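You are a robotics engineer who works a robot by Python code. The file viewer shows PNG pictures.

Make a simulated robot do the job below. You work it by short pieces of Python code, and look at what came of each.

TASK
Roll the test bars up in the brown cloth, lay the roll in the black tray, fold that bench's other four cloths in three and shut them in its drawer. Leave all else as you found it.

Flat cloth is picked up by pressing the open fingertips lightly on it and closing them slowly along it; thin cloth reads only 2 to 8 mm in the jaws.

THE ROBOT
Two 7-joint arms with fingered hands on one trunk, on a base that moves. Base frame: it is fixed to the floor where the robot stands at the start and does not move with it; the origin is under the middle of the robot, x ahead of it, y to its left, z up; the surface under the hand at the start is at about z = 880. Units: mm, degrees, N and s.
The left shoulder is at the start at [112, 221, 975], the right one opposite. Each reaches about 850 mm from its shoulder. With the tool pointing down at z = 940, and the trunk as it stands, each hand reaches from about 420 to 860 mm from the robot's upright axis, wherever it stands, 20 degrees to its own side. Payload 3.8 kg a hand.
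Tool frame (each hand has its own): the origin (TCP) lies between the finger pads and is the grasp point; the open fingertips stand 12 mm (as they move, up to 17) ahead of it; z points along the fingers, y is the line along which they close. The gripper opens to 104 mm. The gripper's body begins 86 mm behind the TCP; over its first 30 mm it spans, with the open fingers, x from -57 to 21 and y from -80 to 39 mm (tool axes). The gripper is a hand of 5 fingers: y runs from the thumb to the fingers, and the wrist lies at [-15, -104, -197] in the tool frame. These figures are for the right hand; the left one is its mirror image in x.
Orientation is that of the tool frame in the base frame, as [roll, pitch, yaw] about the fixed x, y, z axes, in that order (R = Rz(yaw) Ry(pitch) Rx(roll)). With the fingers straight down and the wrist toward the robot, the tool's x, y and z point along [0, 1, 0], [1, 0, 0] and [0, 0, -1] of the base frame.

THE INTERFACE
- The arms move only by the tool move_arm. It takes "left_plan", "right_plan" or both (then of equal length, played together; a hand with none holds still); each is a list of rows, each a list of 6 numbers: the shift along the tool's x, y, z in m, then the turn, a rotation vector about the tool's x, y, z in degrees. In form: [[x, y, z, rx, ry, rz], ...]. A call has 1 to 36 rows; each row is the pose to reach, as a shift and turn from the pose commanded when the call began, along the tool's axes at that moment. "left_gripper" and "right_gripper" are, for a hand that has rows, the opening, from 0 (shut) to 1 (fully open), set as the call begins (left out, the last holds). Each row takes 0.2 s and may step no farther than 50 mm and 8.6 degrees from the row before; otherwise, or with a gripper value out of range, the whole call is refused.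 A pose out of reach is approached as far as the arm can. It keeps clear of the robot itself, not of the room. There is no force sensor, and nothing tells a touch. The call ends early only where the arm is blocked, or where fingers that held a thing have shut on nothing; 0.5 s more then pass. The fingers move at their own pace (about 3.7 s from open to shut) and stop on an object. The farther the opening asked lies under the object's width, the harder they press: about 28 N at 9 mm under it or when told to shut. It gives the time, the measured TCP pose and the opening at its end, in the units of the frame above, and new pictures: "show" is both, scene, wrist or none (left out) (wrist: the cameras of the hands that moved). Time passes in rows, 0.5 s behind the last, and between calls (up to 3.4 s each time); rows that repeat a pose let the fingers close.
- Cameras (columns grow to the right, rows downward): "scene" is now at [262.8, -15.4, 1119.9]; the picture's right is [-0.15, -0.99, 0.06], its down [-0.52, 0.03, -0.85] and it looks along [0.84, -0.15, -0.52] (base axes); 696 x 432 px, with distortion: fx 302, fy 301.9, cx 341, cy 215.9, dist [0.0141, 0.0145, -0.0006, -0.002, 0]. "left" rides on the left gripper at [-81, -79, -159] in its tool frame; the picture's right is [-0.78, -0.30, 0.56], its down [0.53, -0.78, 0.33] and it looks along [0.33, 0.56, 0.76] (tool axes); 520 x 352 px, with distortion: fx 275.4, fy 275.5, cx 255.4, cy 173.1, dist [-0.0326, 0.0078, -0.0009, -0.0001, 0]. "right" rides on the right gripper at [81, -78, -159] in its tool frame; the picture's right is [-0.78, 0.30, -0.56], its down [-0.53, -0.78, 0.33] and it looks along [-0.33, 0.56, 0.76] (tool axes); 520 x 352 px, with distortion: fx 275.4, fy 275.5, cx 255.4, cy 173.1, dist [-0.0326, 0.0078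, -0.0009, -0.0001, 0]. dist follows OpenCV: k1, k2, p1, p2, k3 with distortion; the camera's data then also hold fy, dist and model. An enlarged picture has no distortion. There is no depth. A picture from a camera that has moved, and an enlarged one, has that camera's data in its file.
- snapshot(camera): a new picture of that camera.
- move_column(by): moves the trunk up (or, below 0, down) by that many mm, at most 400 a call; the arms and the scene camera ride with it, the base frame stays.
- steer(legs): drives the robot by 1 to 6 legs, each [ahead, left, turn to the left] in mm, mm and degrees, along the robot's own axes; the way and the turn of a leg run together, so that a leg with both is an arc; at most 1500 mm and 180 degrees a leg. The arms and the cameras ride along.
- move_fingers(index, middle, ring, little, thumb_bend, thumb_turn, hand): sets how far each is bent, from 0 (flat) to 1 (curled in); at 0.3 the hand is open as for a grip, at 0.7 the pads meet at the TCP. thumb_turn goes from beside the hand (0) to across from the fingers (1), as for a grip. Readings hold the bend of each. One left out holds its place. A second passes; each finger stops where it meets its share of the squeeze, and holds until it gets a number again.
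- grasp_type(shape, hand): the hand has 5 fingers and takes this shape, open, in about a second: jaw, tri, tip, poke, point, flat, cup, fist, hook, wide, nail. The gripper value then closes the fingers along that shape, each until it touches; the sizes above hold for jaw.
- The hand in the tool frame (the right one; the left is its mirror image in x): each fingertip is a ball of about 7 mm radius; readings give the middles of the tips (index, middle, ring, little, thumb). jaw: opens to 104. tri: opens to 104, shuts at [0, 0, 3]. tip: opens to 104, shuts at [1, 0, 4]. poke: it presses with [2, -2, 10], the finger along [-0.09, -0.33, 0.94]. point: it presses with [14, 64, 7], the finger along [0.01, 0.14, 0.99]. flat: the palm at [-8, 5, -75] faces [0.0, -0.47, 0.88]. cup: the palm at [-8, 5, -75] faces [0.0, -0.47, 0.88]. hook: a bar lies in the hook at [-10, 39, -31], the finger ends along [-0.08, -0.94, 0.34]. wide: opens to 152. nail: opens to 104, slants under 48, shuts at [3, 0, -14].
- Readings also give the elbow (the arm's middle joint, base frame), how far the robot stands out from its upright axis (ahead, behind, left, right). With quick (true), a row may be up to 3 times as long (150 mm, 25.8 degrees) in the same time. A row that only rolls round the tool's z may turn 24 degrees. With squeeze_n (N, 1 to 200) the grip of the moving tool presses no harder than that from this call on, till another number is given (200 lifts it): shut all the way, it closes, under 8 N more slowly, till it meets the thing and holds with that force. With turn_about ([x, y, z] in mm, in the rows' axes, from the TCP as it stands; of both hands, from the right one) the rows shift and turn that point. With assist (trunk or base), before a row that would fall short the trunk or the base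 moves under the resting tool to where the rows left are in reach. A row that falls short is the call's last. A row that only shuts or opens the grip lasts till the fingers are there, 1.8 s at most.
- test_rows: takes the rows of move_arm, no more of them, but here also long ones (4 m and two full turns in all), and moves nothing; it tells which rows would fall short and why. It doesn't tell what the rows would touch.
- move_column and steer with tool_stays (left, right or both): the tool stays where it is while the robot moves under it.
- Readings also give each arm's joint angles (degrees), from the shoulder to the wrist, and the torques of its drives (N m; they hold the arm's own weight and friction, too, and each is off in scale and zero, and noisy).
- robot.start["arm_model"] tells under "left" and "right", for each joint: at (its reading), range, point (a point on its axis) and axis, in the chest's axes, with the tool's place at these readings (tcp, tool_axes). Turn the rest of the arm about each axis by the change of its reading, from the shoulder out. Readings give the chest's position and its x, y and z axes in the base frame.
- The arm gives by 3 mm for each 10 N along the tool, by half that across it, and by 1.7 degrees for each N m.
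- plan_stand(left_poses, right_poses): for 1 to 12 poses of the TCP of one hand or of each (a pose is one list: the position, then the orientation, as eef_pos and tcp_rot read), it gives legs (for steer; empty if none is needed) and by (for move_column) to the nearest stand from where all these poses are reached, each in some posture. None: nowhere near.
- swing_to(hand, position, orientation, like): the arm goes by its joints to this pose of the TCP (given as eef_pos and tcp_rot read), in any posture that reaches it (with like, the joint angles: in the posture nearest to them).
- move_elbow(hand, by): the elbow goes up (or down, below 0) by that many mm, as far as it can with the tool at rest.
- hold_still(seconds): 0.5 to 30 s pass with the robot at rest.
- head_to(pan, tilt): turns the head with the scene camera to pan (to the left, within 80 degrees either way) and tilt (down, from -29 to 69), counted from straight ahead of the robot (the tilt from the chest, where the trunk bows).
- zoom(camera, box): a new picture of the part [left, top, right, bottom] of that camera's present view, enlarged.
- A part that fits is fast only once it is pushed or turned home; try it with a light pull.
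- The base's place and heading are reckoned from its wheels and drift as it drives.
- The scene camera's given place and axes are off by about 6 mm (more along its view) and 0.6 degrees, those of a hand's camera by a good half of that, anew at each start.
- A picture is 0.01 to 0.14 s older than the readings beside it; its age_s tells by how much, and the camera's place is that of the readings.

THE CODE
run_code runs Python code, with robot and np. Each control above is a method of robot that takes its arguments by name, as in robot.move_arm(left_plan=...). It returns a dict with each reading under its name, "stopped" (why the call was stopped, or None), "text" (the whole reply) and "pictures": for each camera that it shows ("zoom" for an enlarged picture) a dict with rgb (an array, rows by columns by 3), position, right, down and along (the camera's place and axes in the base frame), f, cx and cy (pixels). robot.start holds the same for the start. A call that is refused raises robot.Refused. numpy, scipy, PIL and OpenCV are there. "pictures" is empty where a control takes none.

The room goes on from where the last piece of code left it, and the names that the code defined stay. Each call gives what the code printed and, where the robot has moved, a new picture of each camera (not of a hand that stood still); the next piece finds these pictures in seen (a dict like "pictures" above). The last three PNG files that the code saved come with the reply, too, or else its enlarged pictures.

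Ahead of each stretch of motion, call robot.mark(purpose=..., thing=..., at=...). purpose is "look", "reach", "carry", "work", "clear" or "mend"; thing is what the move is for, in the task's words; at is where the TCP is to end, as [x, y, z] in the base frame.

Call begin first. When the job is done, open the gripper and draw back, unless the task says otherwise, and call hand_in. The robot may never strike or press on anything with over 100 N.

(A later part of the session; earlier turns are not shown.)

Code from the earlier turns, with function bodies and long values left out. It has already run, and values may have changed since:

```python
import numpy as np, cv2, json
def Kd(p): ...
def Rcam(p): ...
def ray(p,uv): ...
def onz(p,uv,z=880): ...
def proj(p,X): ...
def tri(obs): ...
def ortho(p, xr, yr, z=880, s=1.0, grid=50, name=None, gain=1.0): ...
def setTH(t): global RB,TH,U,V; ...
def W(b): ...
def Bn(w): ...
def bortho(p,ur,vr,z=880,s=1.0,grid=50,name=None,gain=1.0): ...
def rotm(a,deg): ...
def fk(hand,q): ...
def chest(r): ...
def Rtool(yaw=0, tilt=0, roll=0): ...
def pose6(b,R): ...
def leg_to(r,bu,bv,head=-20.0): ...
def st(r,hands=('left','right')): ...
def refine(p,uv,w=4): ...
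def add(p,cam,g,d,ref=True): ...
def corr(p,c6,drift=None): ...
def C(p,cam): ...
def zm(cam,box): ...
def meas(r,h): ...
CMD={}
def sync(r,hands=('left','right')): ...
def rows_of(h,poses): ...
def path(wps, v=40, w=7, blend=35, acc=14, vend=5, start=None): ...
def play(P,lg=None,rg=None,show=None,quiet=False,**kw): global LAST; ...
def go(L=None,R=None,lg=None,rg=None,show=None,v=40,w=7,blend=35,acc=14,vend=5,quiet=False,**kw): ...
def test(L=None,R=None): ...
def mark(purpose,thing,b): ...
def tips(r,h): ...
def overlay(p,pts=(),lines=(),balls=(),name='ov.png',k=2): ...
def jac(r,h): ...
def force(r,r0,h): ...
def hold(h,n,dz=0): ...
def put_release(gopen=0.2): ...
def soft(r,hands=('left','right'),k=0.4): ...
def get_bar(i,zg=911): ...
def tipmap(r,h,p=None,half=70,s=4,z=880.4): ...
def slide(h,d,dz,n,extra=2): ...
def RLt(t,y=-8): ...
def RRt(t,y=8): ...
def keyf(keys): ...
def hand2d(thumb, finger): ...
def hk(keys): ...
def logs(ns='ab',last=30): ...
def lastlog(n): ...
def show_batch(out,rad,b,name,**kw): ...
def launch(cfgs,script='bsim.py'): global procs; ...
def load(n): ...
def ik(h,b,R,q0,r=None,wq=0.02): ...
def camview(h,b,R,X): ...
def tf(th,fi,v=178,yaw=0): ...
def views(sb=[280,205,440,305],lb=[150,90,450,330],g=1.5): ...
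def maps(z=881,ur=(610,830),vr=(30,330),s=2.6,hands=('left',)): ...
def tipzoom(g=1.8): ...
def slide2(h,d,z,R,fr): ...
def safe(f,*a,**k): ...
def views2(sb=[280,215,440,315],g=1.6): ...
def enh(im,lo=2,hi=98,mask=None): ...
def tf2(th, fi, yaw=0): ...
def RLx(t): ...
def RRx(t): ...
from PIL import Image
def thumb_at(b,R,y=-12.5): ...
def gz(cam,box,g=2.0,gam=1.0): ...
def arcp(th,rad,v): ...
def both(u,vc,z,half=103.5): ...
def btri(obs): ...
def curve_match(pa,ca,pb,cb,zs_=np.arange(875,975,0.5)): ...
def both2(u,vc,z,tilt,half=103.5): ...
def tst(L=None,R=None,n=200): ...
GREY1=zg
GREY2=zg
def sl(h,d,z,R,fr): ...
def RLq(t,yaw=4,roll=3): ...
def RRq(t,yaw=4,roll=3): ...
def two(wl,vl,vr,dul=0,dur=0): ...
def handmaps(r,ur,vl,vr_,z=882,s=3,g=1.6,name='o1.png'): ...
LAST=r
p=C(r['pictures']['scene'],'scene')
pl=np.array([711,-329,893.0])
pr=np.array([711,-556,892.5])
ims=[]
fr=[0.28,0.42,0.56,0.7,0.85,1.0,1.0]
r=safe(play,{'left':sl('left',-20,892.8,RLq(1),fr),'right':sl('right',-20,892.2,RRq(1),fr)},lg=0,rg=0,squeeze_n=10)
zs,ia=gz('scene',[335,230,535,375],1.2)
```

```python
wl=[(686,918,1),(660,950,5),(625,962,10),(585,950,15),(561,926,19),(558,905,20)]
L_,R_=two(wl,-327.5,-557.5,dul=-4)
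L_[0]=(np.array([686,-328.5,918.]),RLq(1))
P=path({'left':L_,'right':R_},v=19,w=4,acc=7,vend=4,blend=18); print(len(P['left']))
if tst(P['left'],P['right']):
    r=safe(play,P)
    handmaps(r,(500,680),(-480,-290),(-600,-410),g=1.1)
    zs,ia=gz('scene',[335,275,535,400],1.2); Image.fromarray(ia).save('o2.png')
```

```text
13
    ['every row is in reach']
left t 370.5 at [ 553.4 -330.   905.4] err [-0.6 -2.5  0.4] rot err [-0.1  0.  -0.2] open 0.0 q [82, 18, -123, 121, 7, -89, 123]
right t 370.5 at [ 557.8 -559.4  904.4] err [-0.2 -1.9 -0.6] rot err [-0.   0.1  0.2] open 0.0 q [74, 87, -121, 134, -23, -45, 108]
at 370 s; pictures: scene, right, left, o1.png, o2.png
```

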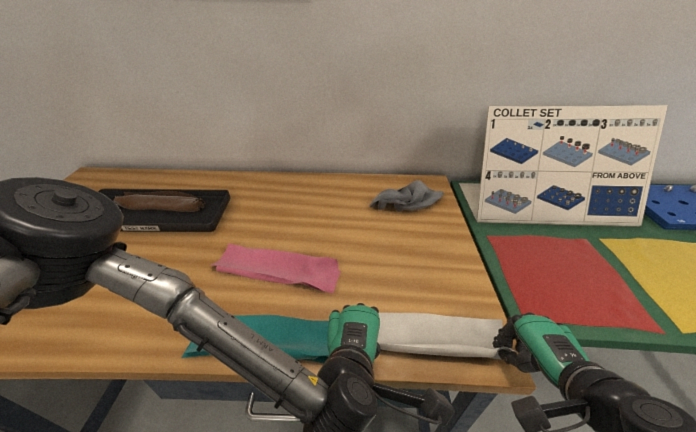

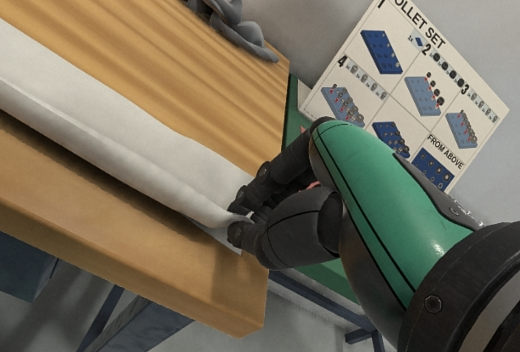

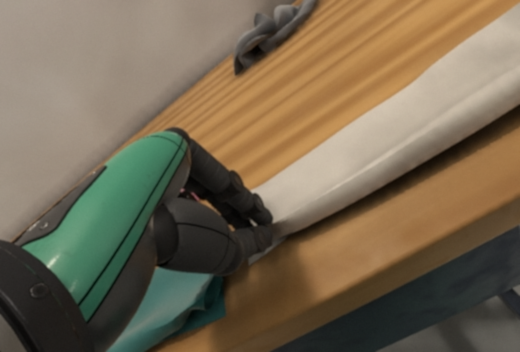

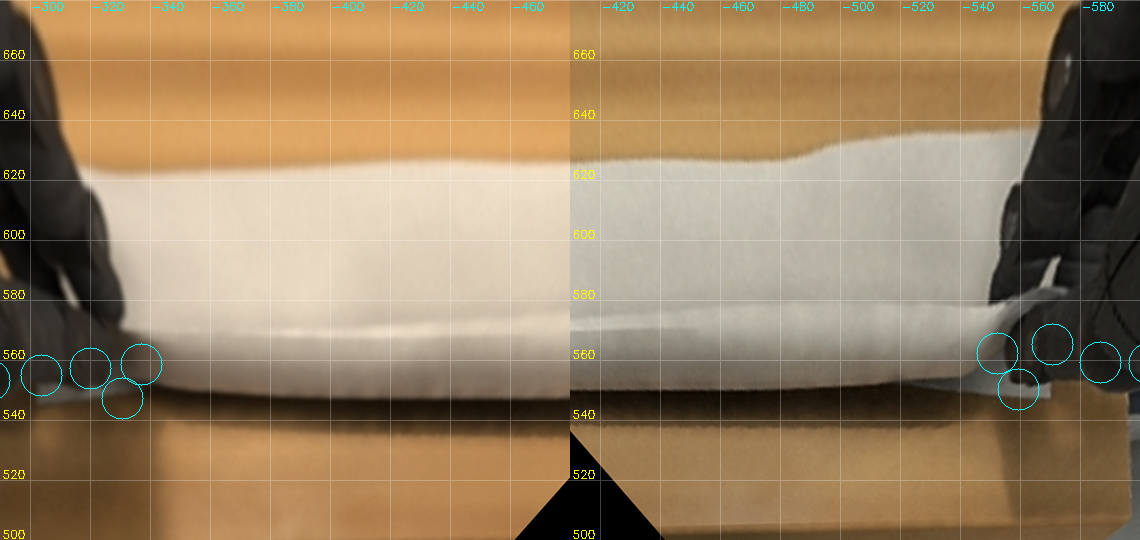

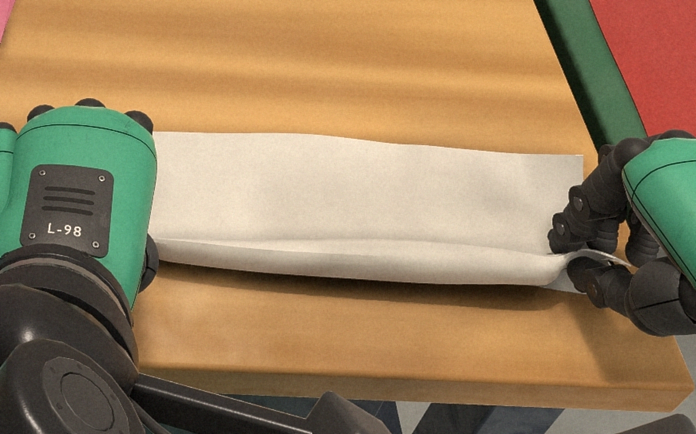

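```python
mark('clear','white cloth',[640,-560,975])
r=safe(play,{'left':sl('left',6,905.5,RLq(20),[0.8,1.0]),'right':sl('right',5,905.5,RRq(20),[0.8,1.0])},lg=0.4,rg=0.41,quiet=True)
L_=[(CMD['left'][0]+[2,0,34],RLq(20)),(np.array([640,-250,1000.]),RLq(8))]; R_=[(CMD['right'][0]+[2,0,34],RRq(20)),(np.array([700,-520,990.]),RRq(10))]
P=path({'left':L_,'right':R_},v=36,w=6,acc=14,vend=10,blend=14)
if tst(P['left'],P['right']): r=safe(play,P)
zs,ia=gz('scene',[335,275,535,400],1.2); Image.fromarray(ia).save('o2.png')
GREY3,ig=gz('scene',[360,165,455,225],2.0); Image.fromarray(ig).save('o1.png')
```

```text
['every row is in reach']
left t 373.4 at [ 639.9 -251.8 1000.9] err [-0.1 -1.8  0.9] rot err [ 0.  0. -0.] open 40.0 q [100, 39, -115, 122, 36, -66, 99]
right t 373.4 at [ 699.4 -521.9  989.9] err [-0.6 -1.9 -0.1] rot err [ 0.5 -0.1  0.2] open 42.5 q [95, 66, -112, 116, 36, -44, 74]
at 373 s; pictures: scene, right, left, o2.png, o1.png
```

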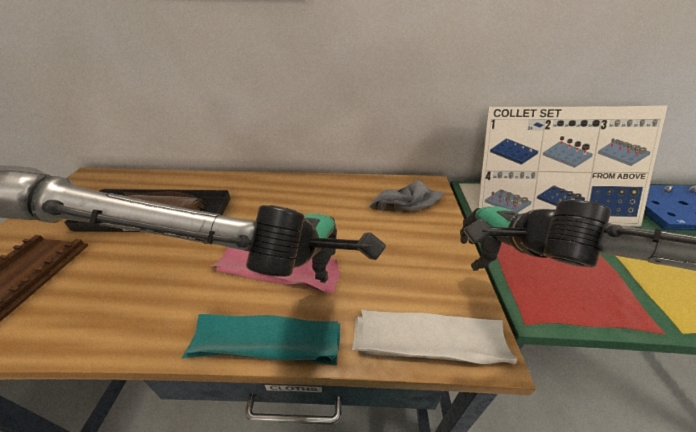

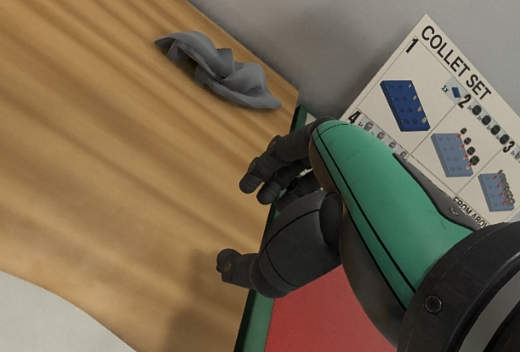

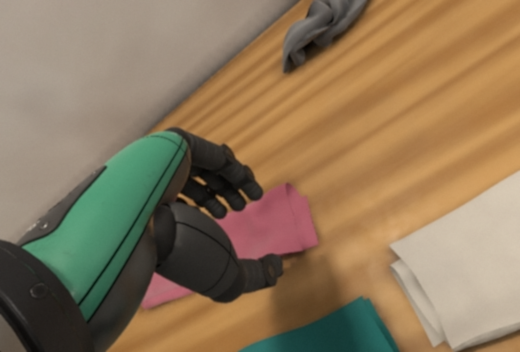

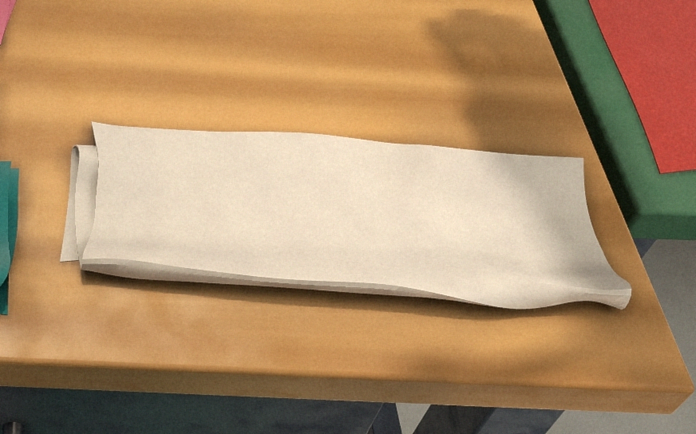

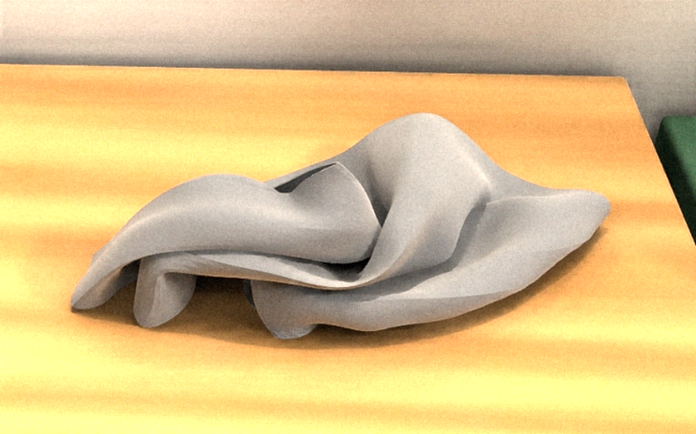

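```python
GR,ir=gz('right',[140,20,290,121],2.0); GL,il=gz('left',[255,0,385,88],2.0)
Image.fromarray(ir).resize((1040,704),Image.LANCZOS).save('o1.png'); Image.fromarray(il).resize((1040,704),Image.LANCZOS).save('o2.png')
print('B tip',btri([(GREY1,(93,240)),(GREY2,(47,257))]))
print('B front',btri([(GREY1,(120,291)),(GREY2,(55,303)),(GREY3,(80,308))]))
print('peak tip',btri([(GREY1,(426,153)),(GREY2,(297,169)),(GREY3,(337,164))]))
print('2nd leg',btri([(GREY1,(197,310)),(GREY2,(113,319)),(GREY3,(148,327))]))
print('right tip',btri([(GREY1,(585,186)),(GREY2,(504,206)),(GREY3,(611,205))]))
print('A',Bn(onz(GREY1,(137,185),882)))
```

```text
B tip (array([ 996.7, -340.3,  877.2]), ([0.2, 0.2],))
B front (array([ 964.3, -337.5,  875.7]), ([0.6, 0.9, 0.8],))
peak tip (array([ 981.2, -429.9,  936.7]), ([0.3, 0.8, 0.7],))
2nd leg (array([ 955.7, -362.9,  874.5]), ([0.6, 0.9, 0.8],))
right tip (array([1034.4, -552.7,  886.5]), ([0.5, 1.2, 1.3],))
A [1029.89871136 -371.01069589  882.        ]
at 373 s; pictures: o1.png, o2.png
```

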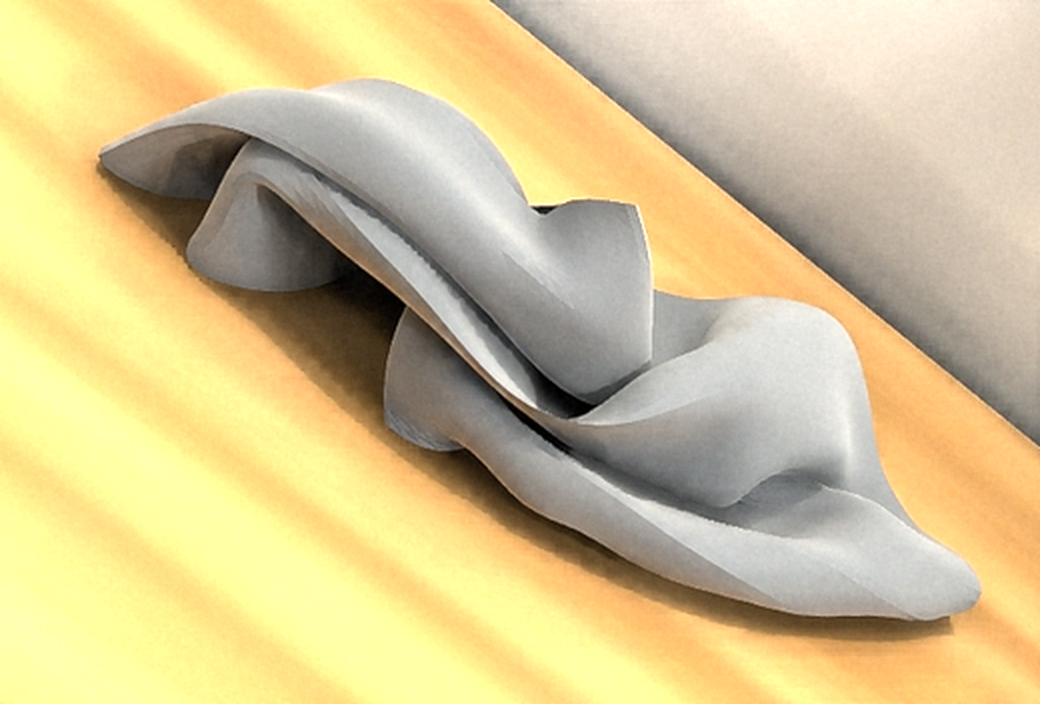

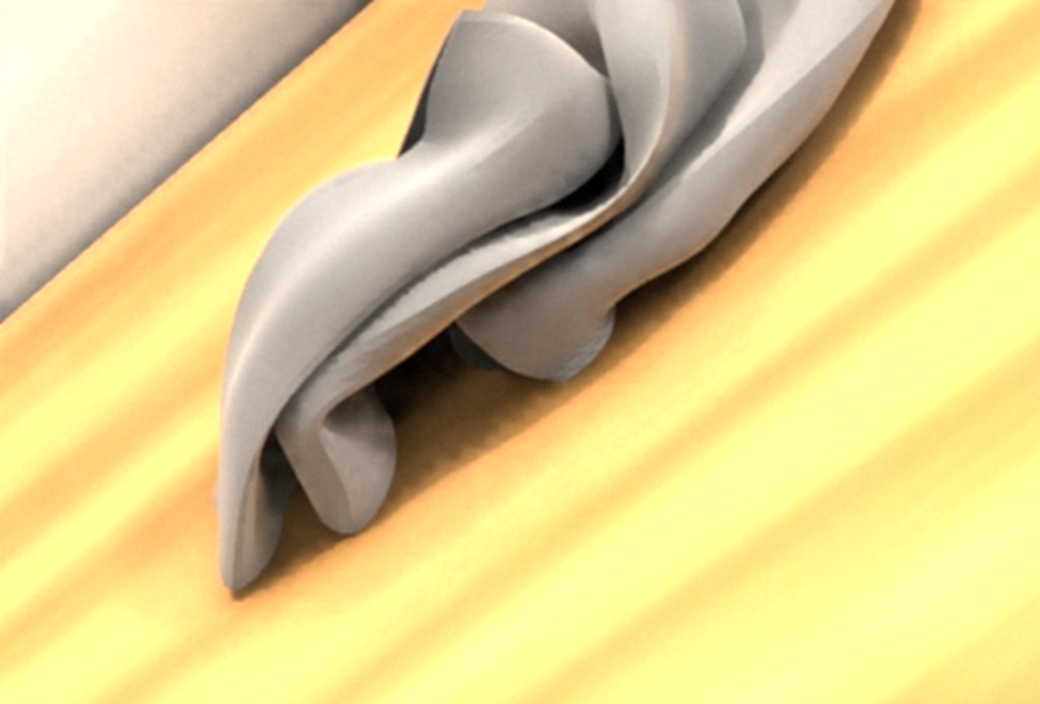

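```python
mark('reach','grey cloth',[981,-430,935])
r=robot.steer(legs=[leg_to(LAST,243,-236)]); LAST=r; print(r['stopped']); st(r); sync(r)
GREY4,ig=gz('scene',[395,170,505,239],2.0); Image.fromarray(ig).save('o1.png')
Rg=RRq(20,yaw=0,roll=0)
P=path({'right':[(np.array([945,-425,1005.]),Rg)]},v=40,acc=14,vend=6)
if tst(R=P['right']):
    r=safe(play,P)
    GR2,ir=gz('right',[100,90,360,266],2.0); Image.fromarray(ir).resize((1040,704),Image.LANCZOS).save('o2.png')
```

```text
None
t 375.0 stop None base [ 249.8 -231.3] -19.7 chest z 1273.0
left [ 708.6 -183.1  999.5] y [ 0.99 -0.06  0.14] z [ 0.14 -0.06 -0.99] open 40.0 q [100.3, 39.0, -114.8, 122.4, 36.2, -66.1, 99.0] elb [ 509.  150. 1295.]
right [ 768.5 -453.   989.1] y [0.98 0.06 0.17] z [ 0.17  0.07 -0.98] open 42.5 q [95.2, 66.4, -112.1, 116.2, 36.2, -44.7, 74.2] elb [ 414. -713. 1269.]
    ['every row is in reach']
right t 376.9 at [ 943.5 -426.4 1005.9] err [-1.5 -1.4  0.9] rot err [0.1 0.1 0. ] open 42.5 q [90, 38, -106, 77, 34, -38, 76]
at 377 s; pictures: scene, right, left, o1.png, o2.png
```

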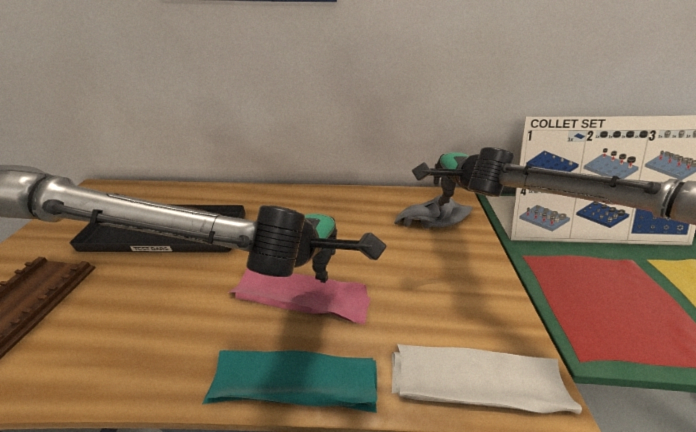

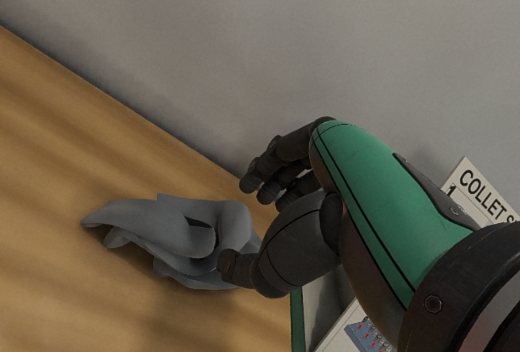

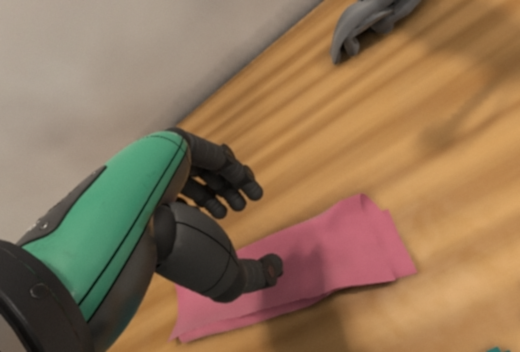

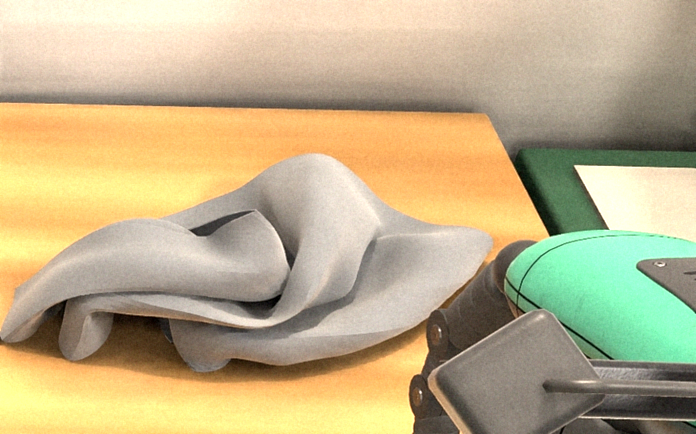

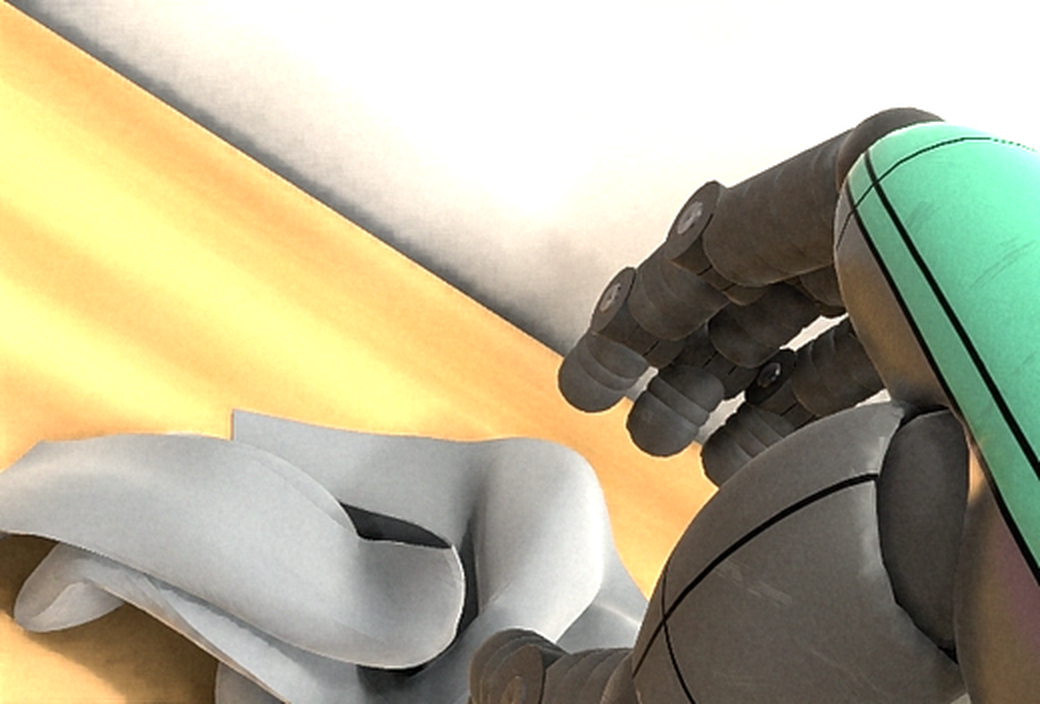

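```python
print('peak',btri([(GREY4,(255,210)),(GR2,(226,272.5))]))
print('slit left',btri([(GREY4,(196,234)),(GR2,(180,268))]))
print('A',Bn(onz(GR2,(116.5,205),884)))
print('valley',btri([(GREY4,(272,303)),(GR2,(208,335))]))
GR3,ir=gz('right',[60,160,280,309],2.2,0.9); Image.fromarray(ir).resize((1040,704),Image.LANCZOS).save('o2.png')
Image.fromarray(bortho(GR3,(920,1070),(-520,-310),z=925,s=4,grid=20,gain=2.2)).save('o1.png')
print(Bn(GR3['position']))
```

```text
peak (array([ 987.4, -432.1,  932. ]), ([1.3, 1.3],))
slit left (array([ 988.3, -412.5,  917.5]), ([2.8, 2.8],))
A [1033.08954006 -378.61300567  884.        ]
valley (array([ 980.6, -448.2,  889.5]), ([3.1, 3.1],))
[ 816.89762597 -347.60068709 1128.78410306]
at 377 s; pictures: o2.png, o1.png
```

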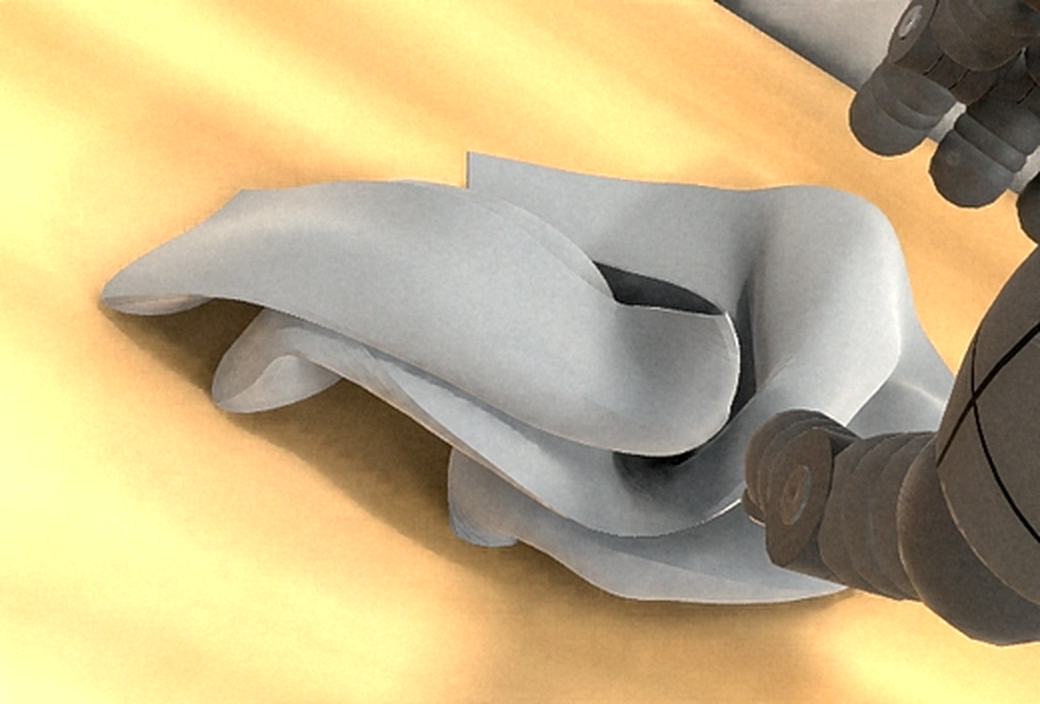

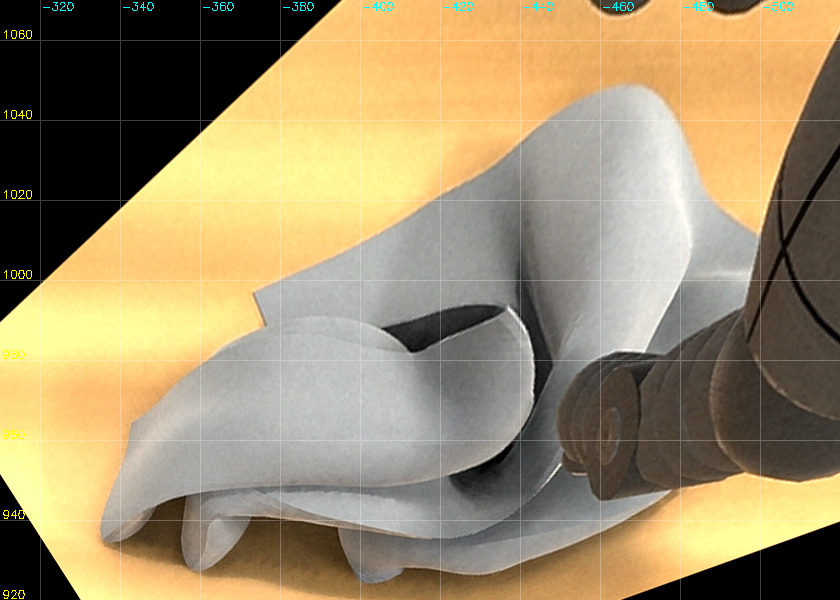

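```python
st(LAST)
for T in(8,12,16):
    Rg=RRq(T,yaw=0,roll=0); pg=np.array([986,-425,920.])
    P=path({'right':[(pg+[-6,0,40],Rg),(pg,Rg)]},v=22,w=5,acc=10,vend=4,blend=18); print(T)
    ok=tst(R=P['right'])
    if ok: break
if ok:
    mark('reach','grey cloth',pg)
    r=safe(play,P,rg=0.27)
    print(tips(r,'right').round(0).tolist())
    a,ia=gz('right',[130,130,330,290],2.2,0.9); Image.fromarray(ia).save('o1.png')
    a,ia=gz('scene',[380,160,500,235],2.0); Image.fromarray(ia).save('o2.png')
```

```text
t 376.9 stop None base [ 249.4 -231.8] -19.7 chest z 1272.2
left [ 707.  -185.  1000.5] y [ 0.99 -0.06  0.14] z [ 0.14 -0.06 -0.99] open 40.0 q [100.5, 39.0, -114.7, 122.5, 36.3, -66.1, 98.9] elb [ 509.  149. 1294.]
right [ 943.5 -426.4 1005.9] y [ 0.94 -0.    0.34] z [ 0.34  0.   -0.94] open 42.5 q [90.1, 38.5, -106.5, 77.2, 34.1, -38.1, 75.8] elb [ 516. -616. 1254.]
8
    ['every row is in reach']
right t 378.5 at [ 983.4 -425.8  920.3] err [-2.6 -0.8  0.3] rot err [ 0.3 -0.  -0.2] open 28.5 q [81, 17, -106, 36, 72, -30, 38]
[[1005.0, -420.0, 920.0], [1005.0, -437.0, 920.0], [1005.0, -453.0, 923.0], [1006.0, -469.0, 935.0], [963.0, -425.0, 915.0]]
at 379 s; pictures: scene, right, o1.png, o2.png
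```

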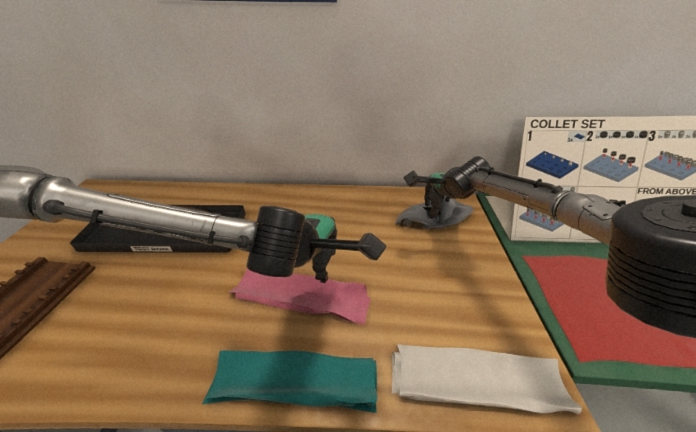

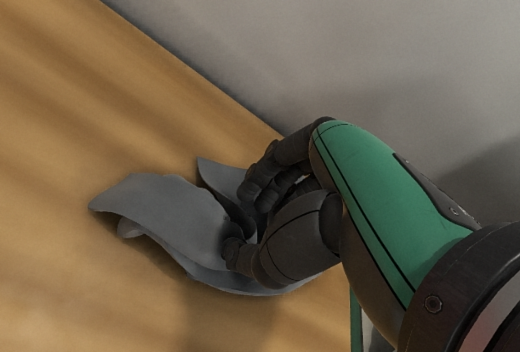

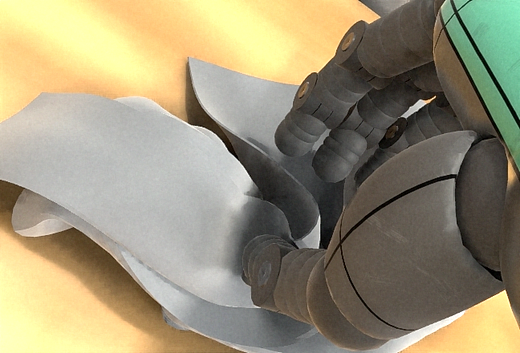

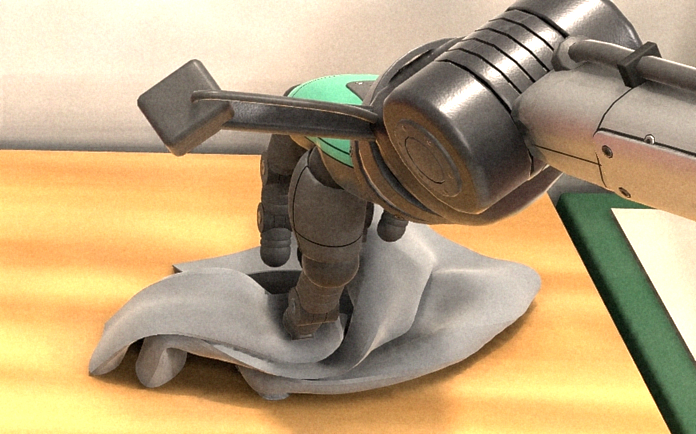

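```python
Rg=RRq(6,yaw=0,roll=0)
mark('work','grey cloth',[760,-430,1200])
r=safe(play,{'right':[(np.array([985,-425,z]),Rg) for z in(913,909,908,908,908)]},rg=0,squeeze_n=12)
print(r['right_opening'],np.array(r['right_fingertips']).round(0).tolist())
a,ia=gz('right',[130,130,330,290],2.2,0.9); Image.fromarray(ia).save('o1.png')
```

```text
right t 380.1 at [ 983.5 -426.2  909.1] err [-1.5 -1.2  1.1] rot err [ 0.1  0.1 -0.2] open 0.0 q [79, 13, -103, 28, 78, -31, 29]
0.0 [[6.0, 7.0, 5.0], [-11.0, 5.0, 4.0], [-27.0, 3.0, 1.0], [-43.0, 5.0, -12.0], [0.0, -7.0, 4.0]]
at 380 s; pictures: scene, right, o1.png
```

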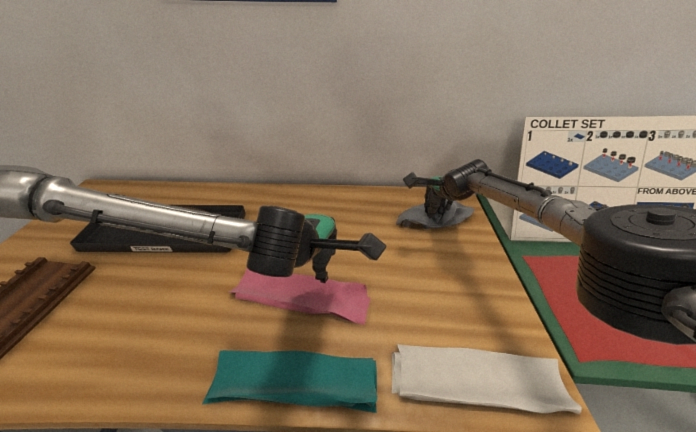

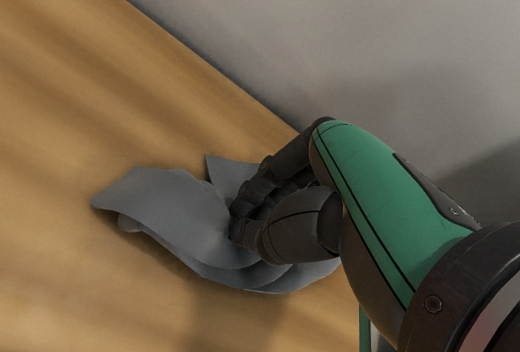

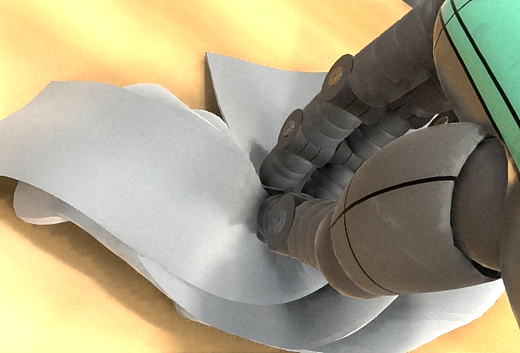

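```python
r=safe(go,R=[(np.array([982,-425,940.]),RRq(8,0,0)),(np.array([955,-425,985.]),RRq(12,0,0))],v=20,acc=8,vend=10,blend=15)
print(r['right_opening'],np.array(r['right_fingertips']).round(0).tolist())
a,ia=gz('right',[60,130,330,340],2.2,0.9); Image.fromarray(ia).save('o1.png')
a,ia=gz('scene',[380,150,510,240],2.0); Image.fromarray(ia).save('o2.png')
```

```text
right t 382.7 at [ 953.3 -426.   986.4] err [-1.7 -1.   1.4] rot err [ 0.1 -0.1 -0.1] open 0.0 q [92, 32, -111, 66, 54, -36, 62]
0.0 [[5.0, 5.0, 5.0], [-12.0, 4.0, 5.0], [-28.0, -0.0, 1.0], [-43.0, 1.0, -12.0], [0.0, -5.0, 4.0]]
at 383 s; pictures: scene, right, o1.png, o2.png
```

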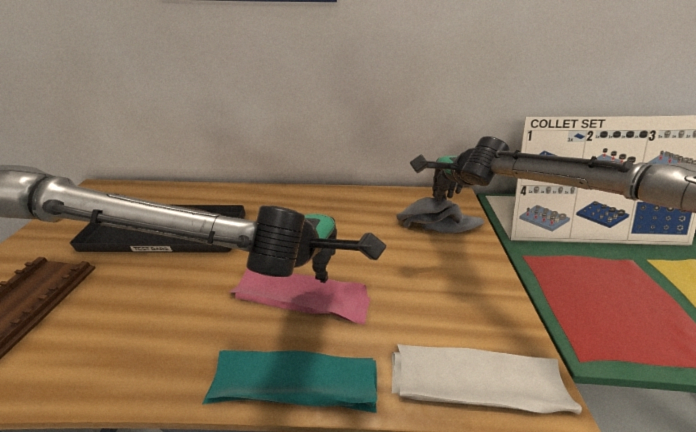

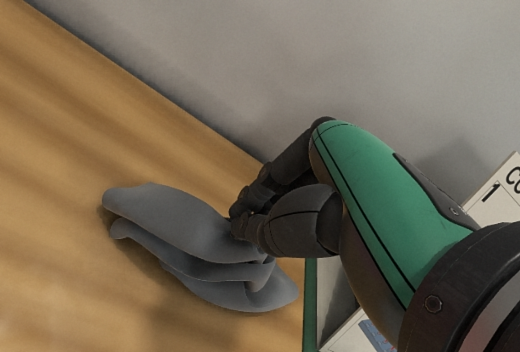

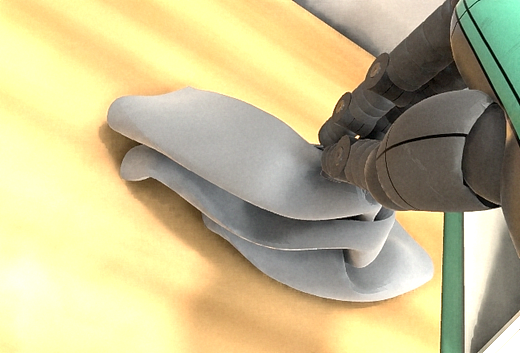

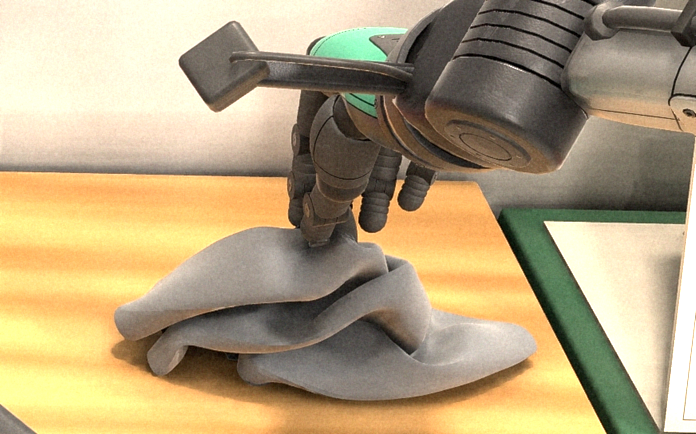

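```python
P=path({'right':[(np.array([900,-425,1110.]),RRq(12,0,0)),(np.array([800,-430,1200.]),RRq(10,0,0))]},v=30,acc=8,vend=5,blend=40)
if tst(R=P['right']):
    r=safe(play,P)
    print(r['right_opening'],np.array(r['right_fingertips']).round(0).tolist())
```

```text
['every row is in reach']
right t 386.5 at [ 797.9 -430.9 1200.6] err [-2.1 -0.9  0.6] rot err [-0.   0.1  0.1] open 0.0 q [121, 57, -106, 110, 68, -65, 60]
0.0 [[5.0, 5.0, 5.0], [-12.0, 4.0, 5.0], [-28.0, -0.0, 1.0], [-43.0, 1.0, -12.0], [-0.0, -3.0, 4.0]]
at 387 s; pictures: scene, right
```

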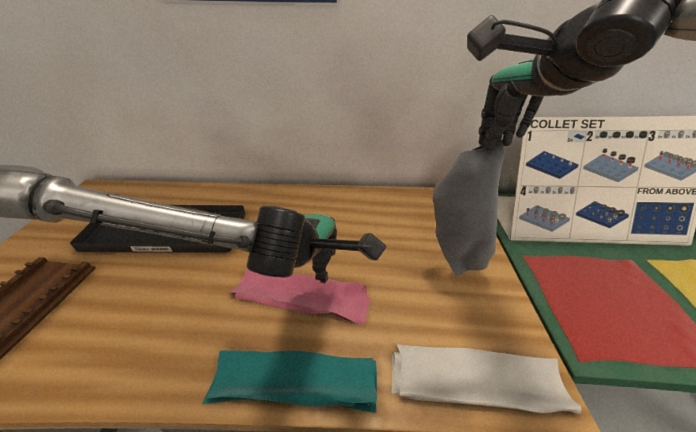

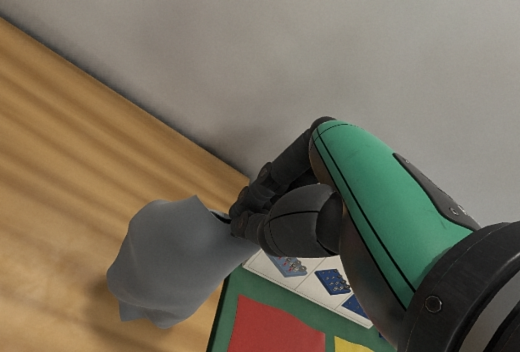

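```python
HS,ia=gz('scene',[350,120,610,290],2.3,0.9); Image.fromarray(ia).resize((1392,868),Image.LANCZOS).save('o1.png')
HR,ib=gz('right',[70,175,290,340],2.3,0.9); Image.fromarray(ib).resize((1040,706),Image.LANCZOS).save('o2.png')
HL=C(robot.snapshot(camera='left')['pictures']['left'],'left'); Image.fromarray(np.clip(HL['rgb']*1.8,0,255).astype(np.uint8)).resize((1040,704),Image.LANCZOS).save('o3.png')
```

```text
at 388 s; pictures: o1.png, o2.png, o3.png
```

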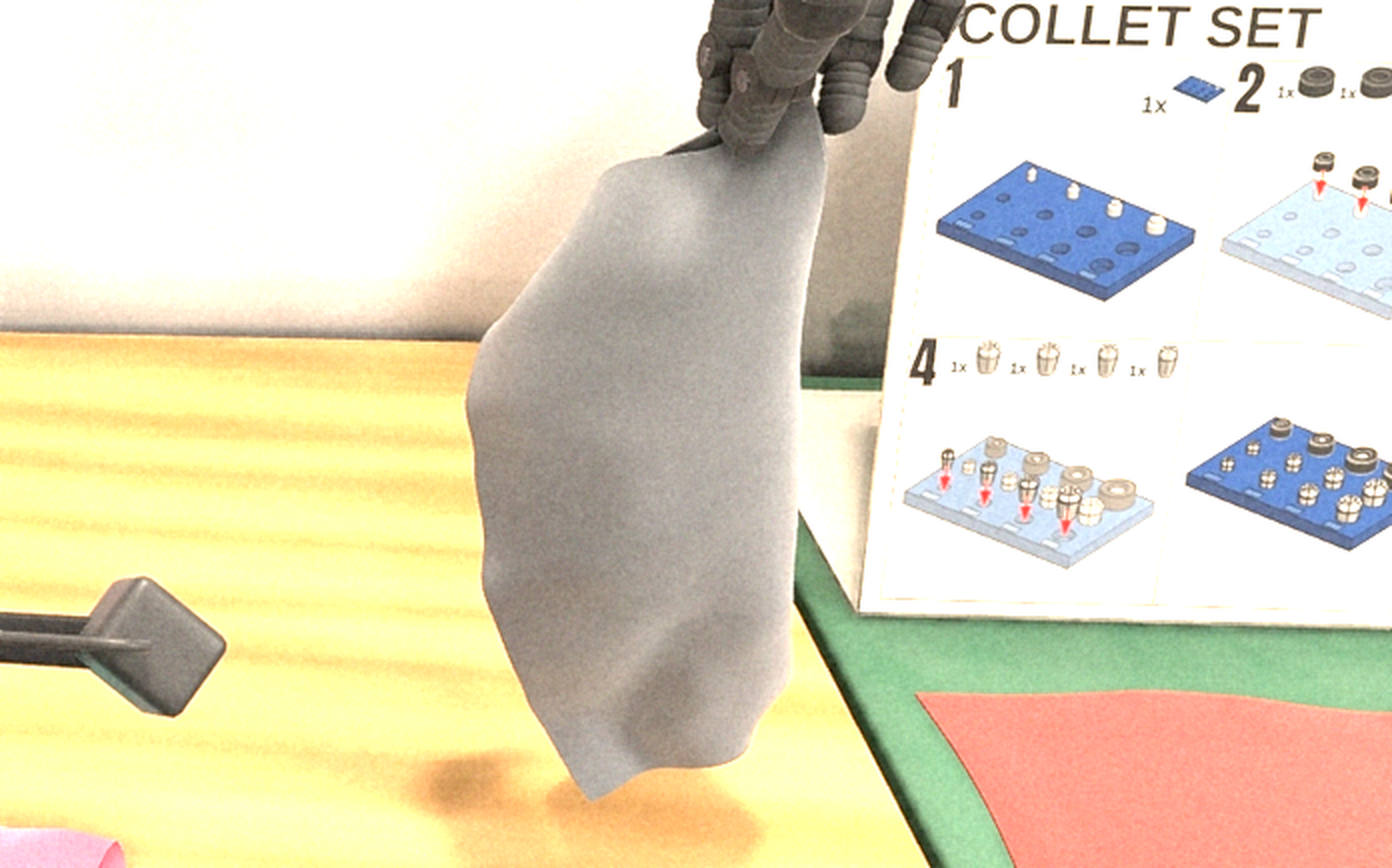

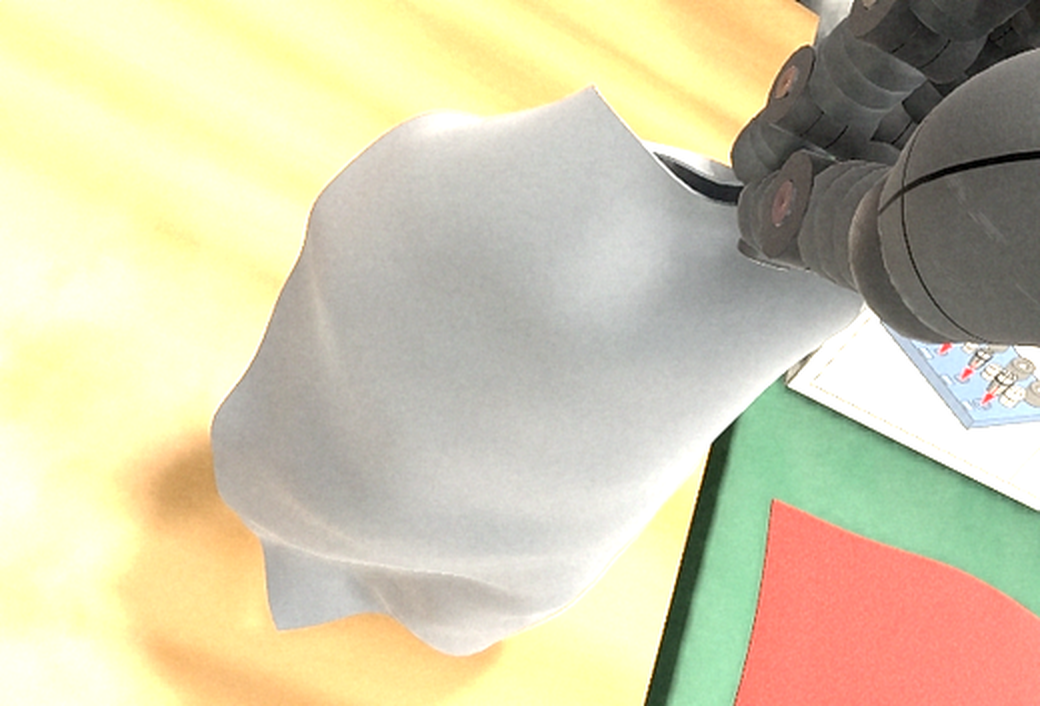

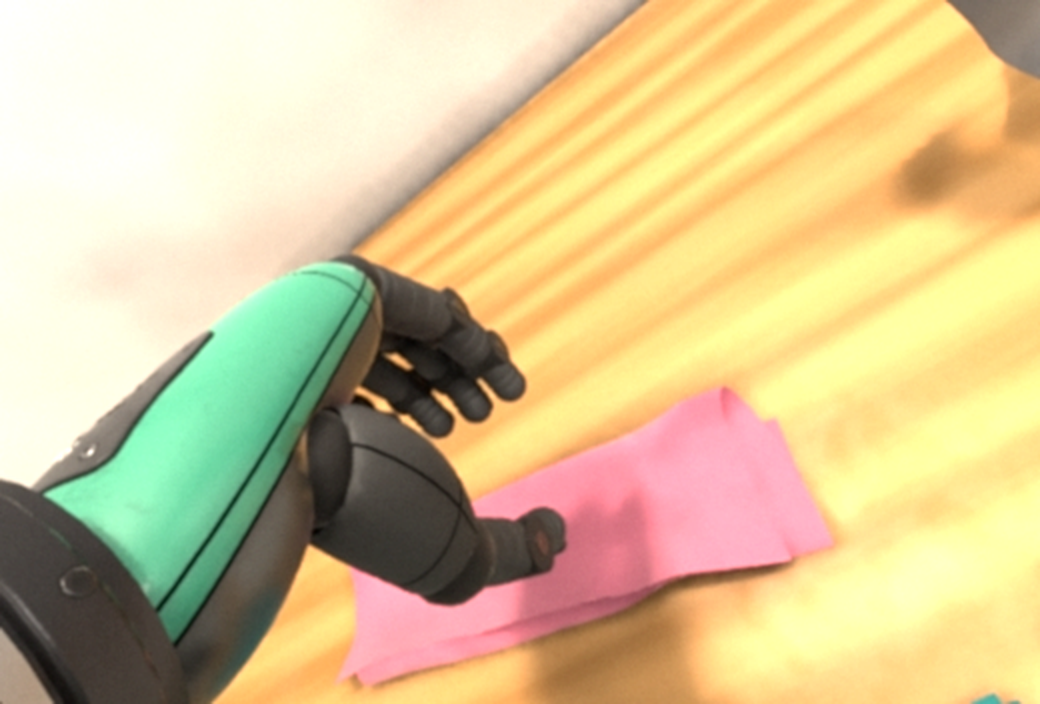

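```python
print('C',btri([(HS,(296,400)),(HR,(140,314))]))
print('crease bottom',btri([(HS,(370,380)),(HR,(230,327))]))
print('upper point',btri([(HS,(304,86)),(HR,(297.5,44))]))
print(Bn(HS['position']),Bn(HR['position']))
```

```text
C (array([ 759.6, -443.4,  918.2]), ([0.2, 0.2],))
crease bottom (array([ 766.1, -494.9,  939.2]), ([1.2, 1.2],))
upper point (array([ 820.3, -401.6, 1162. ]), ([1.2, 1.2],))
[ 351.78553679 -233.86034121 1406.44400666] [ 694.46131634 -352.43008073 1343.63346327]
at 388 s; pictures: none, as the robot has not moved
```

```python
RLside=Rtool(yaw=0,tilt=0,roll=-72)
L_=[(np.array([757,-350,1035.]),RLside)]; R_=[(np.array([800,-430,1285.]),RRq(10,0,0))]
P=path({'left':L_,'right':R_},v=36,w=8,acc=14,vend=6); print(len(P['left']))
if tst(P['left'],P['right'],n=300):
    mark('reach','grey cloth',[760,-447,1023])
    r=safe(play,P,lg=0.36)
    HS,ia=gz('scene',[350,100,610,270],2.3,0.9); Image.fromarray(ia).save('o1.png')
    HL,il=gz('left',[130,0,520,264],2.3,0.9); Image.fromarray(il).resize((1040,706),Image.LANCZOS).save('o2.png')
```

```text
11
    ['every row is in reach']
left t 390.7 at [ 755.1 -351.6 1035.4] err [-1.9 -1.6  0.4] rot err [-0.1 -0.1 -0.1] open 36.9 q [58, 33, -81, 98, 7, -14, 134]
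right t 390.7 at [ 797.4 -431.3 1285.3] err [-2.6 -1.3  0.3] rot err [0.1 0.1 0.2] open 0.0 q [127, 53, -101, 102, 78, -72, 52]
at 391 s; pictures: scene, right, left, o1.png, o2.png
```

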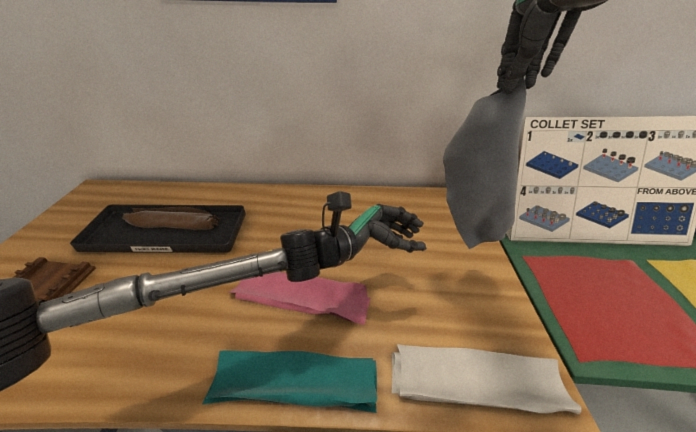

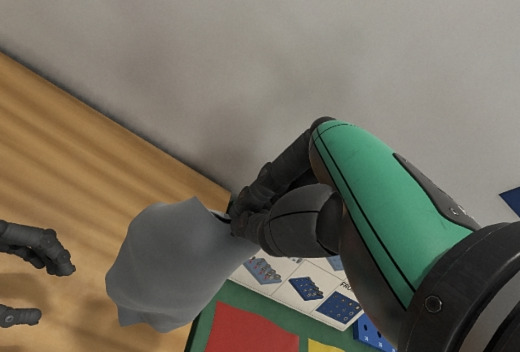

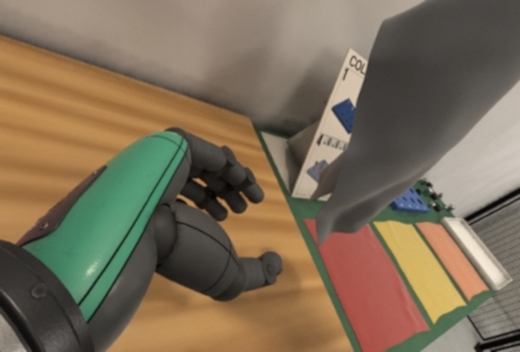

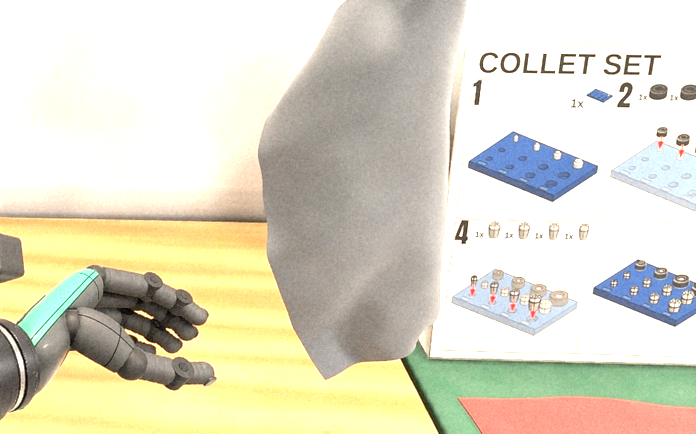

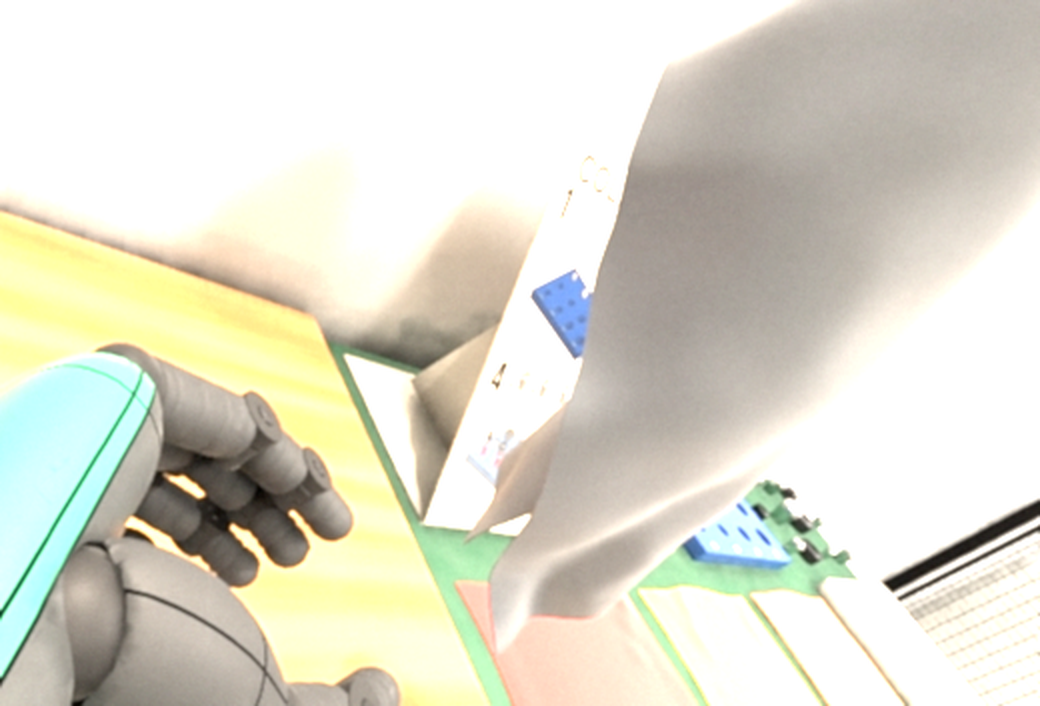

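```python
HR,ib=gz('right',[70,175,290,340],2.3,0.9)
HL2,il=gz('left',[270,140,400,260],1.7,0.9); Image.fromarray(il).resize((1040,706),Image.LANCZOS).save('o2.png')
print('C',btri([(HS,(326,379)),(HL,(248.5,326))]))
for z in(990,1010,1030): print('D ray',Bn(onz(HL,(233.5,270),z)).round(1))
print(Bn(HL['position']))
```

```text
C (array([ 747.2, -438.2, 1013.5]), ([0.5, 0.5],))
D ray [ 815.9 -489.1  990. ]
D ray [ 799.6 -458.1 1010. ]
D ray [ 783.3 -427.1 1030. ]
[ 676.45918836 -223.29150665 1161.49514091]
at 391 s; pictures: o2.png
```

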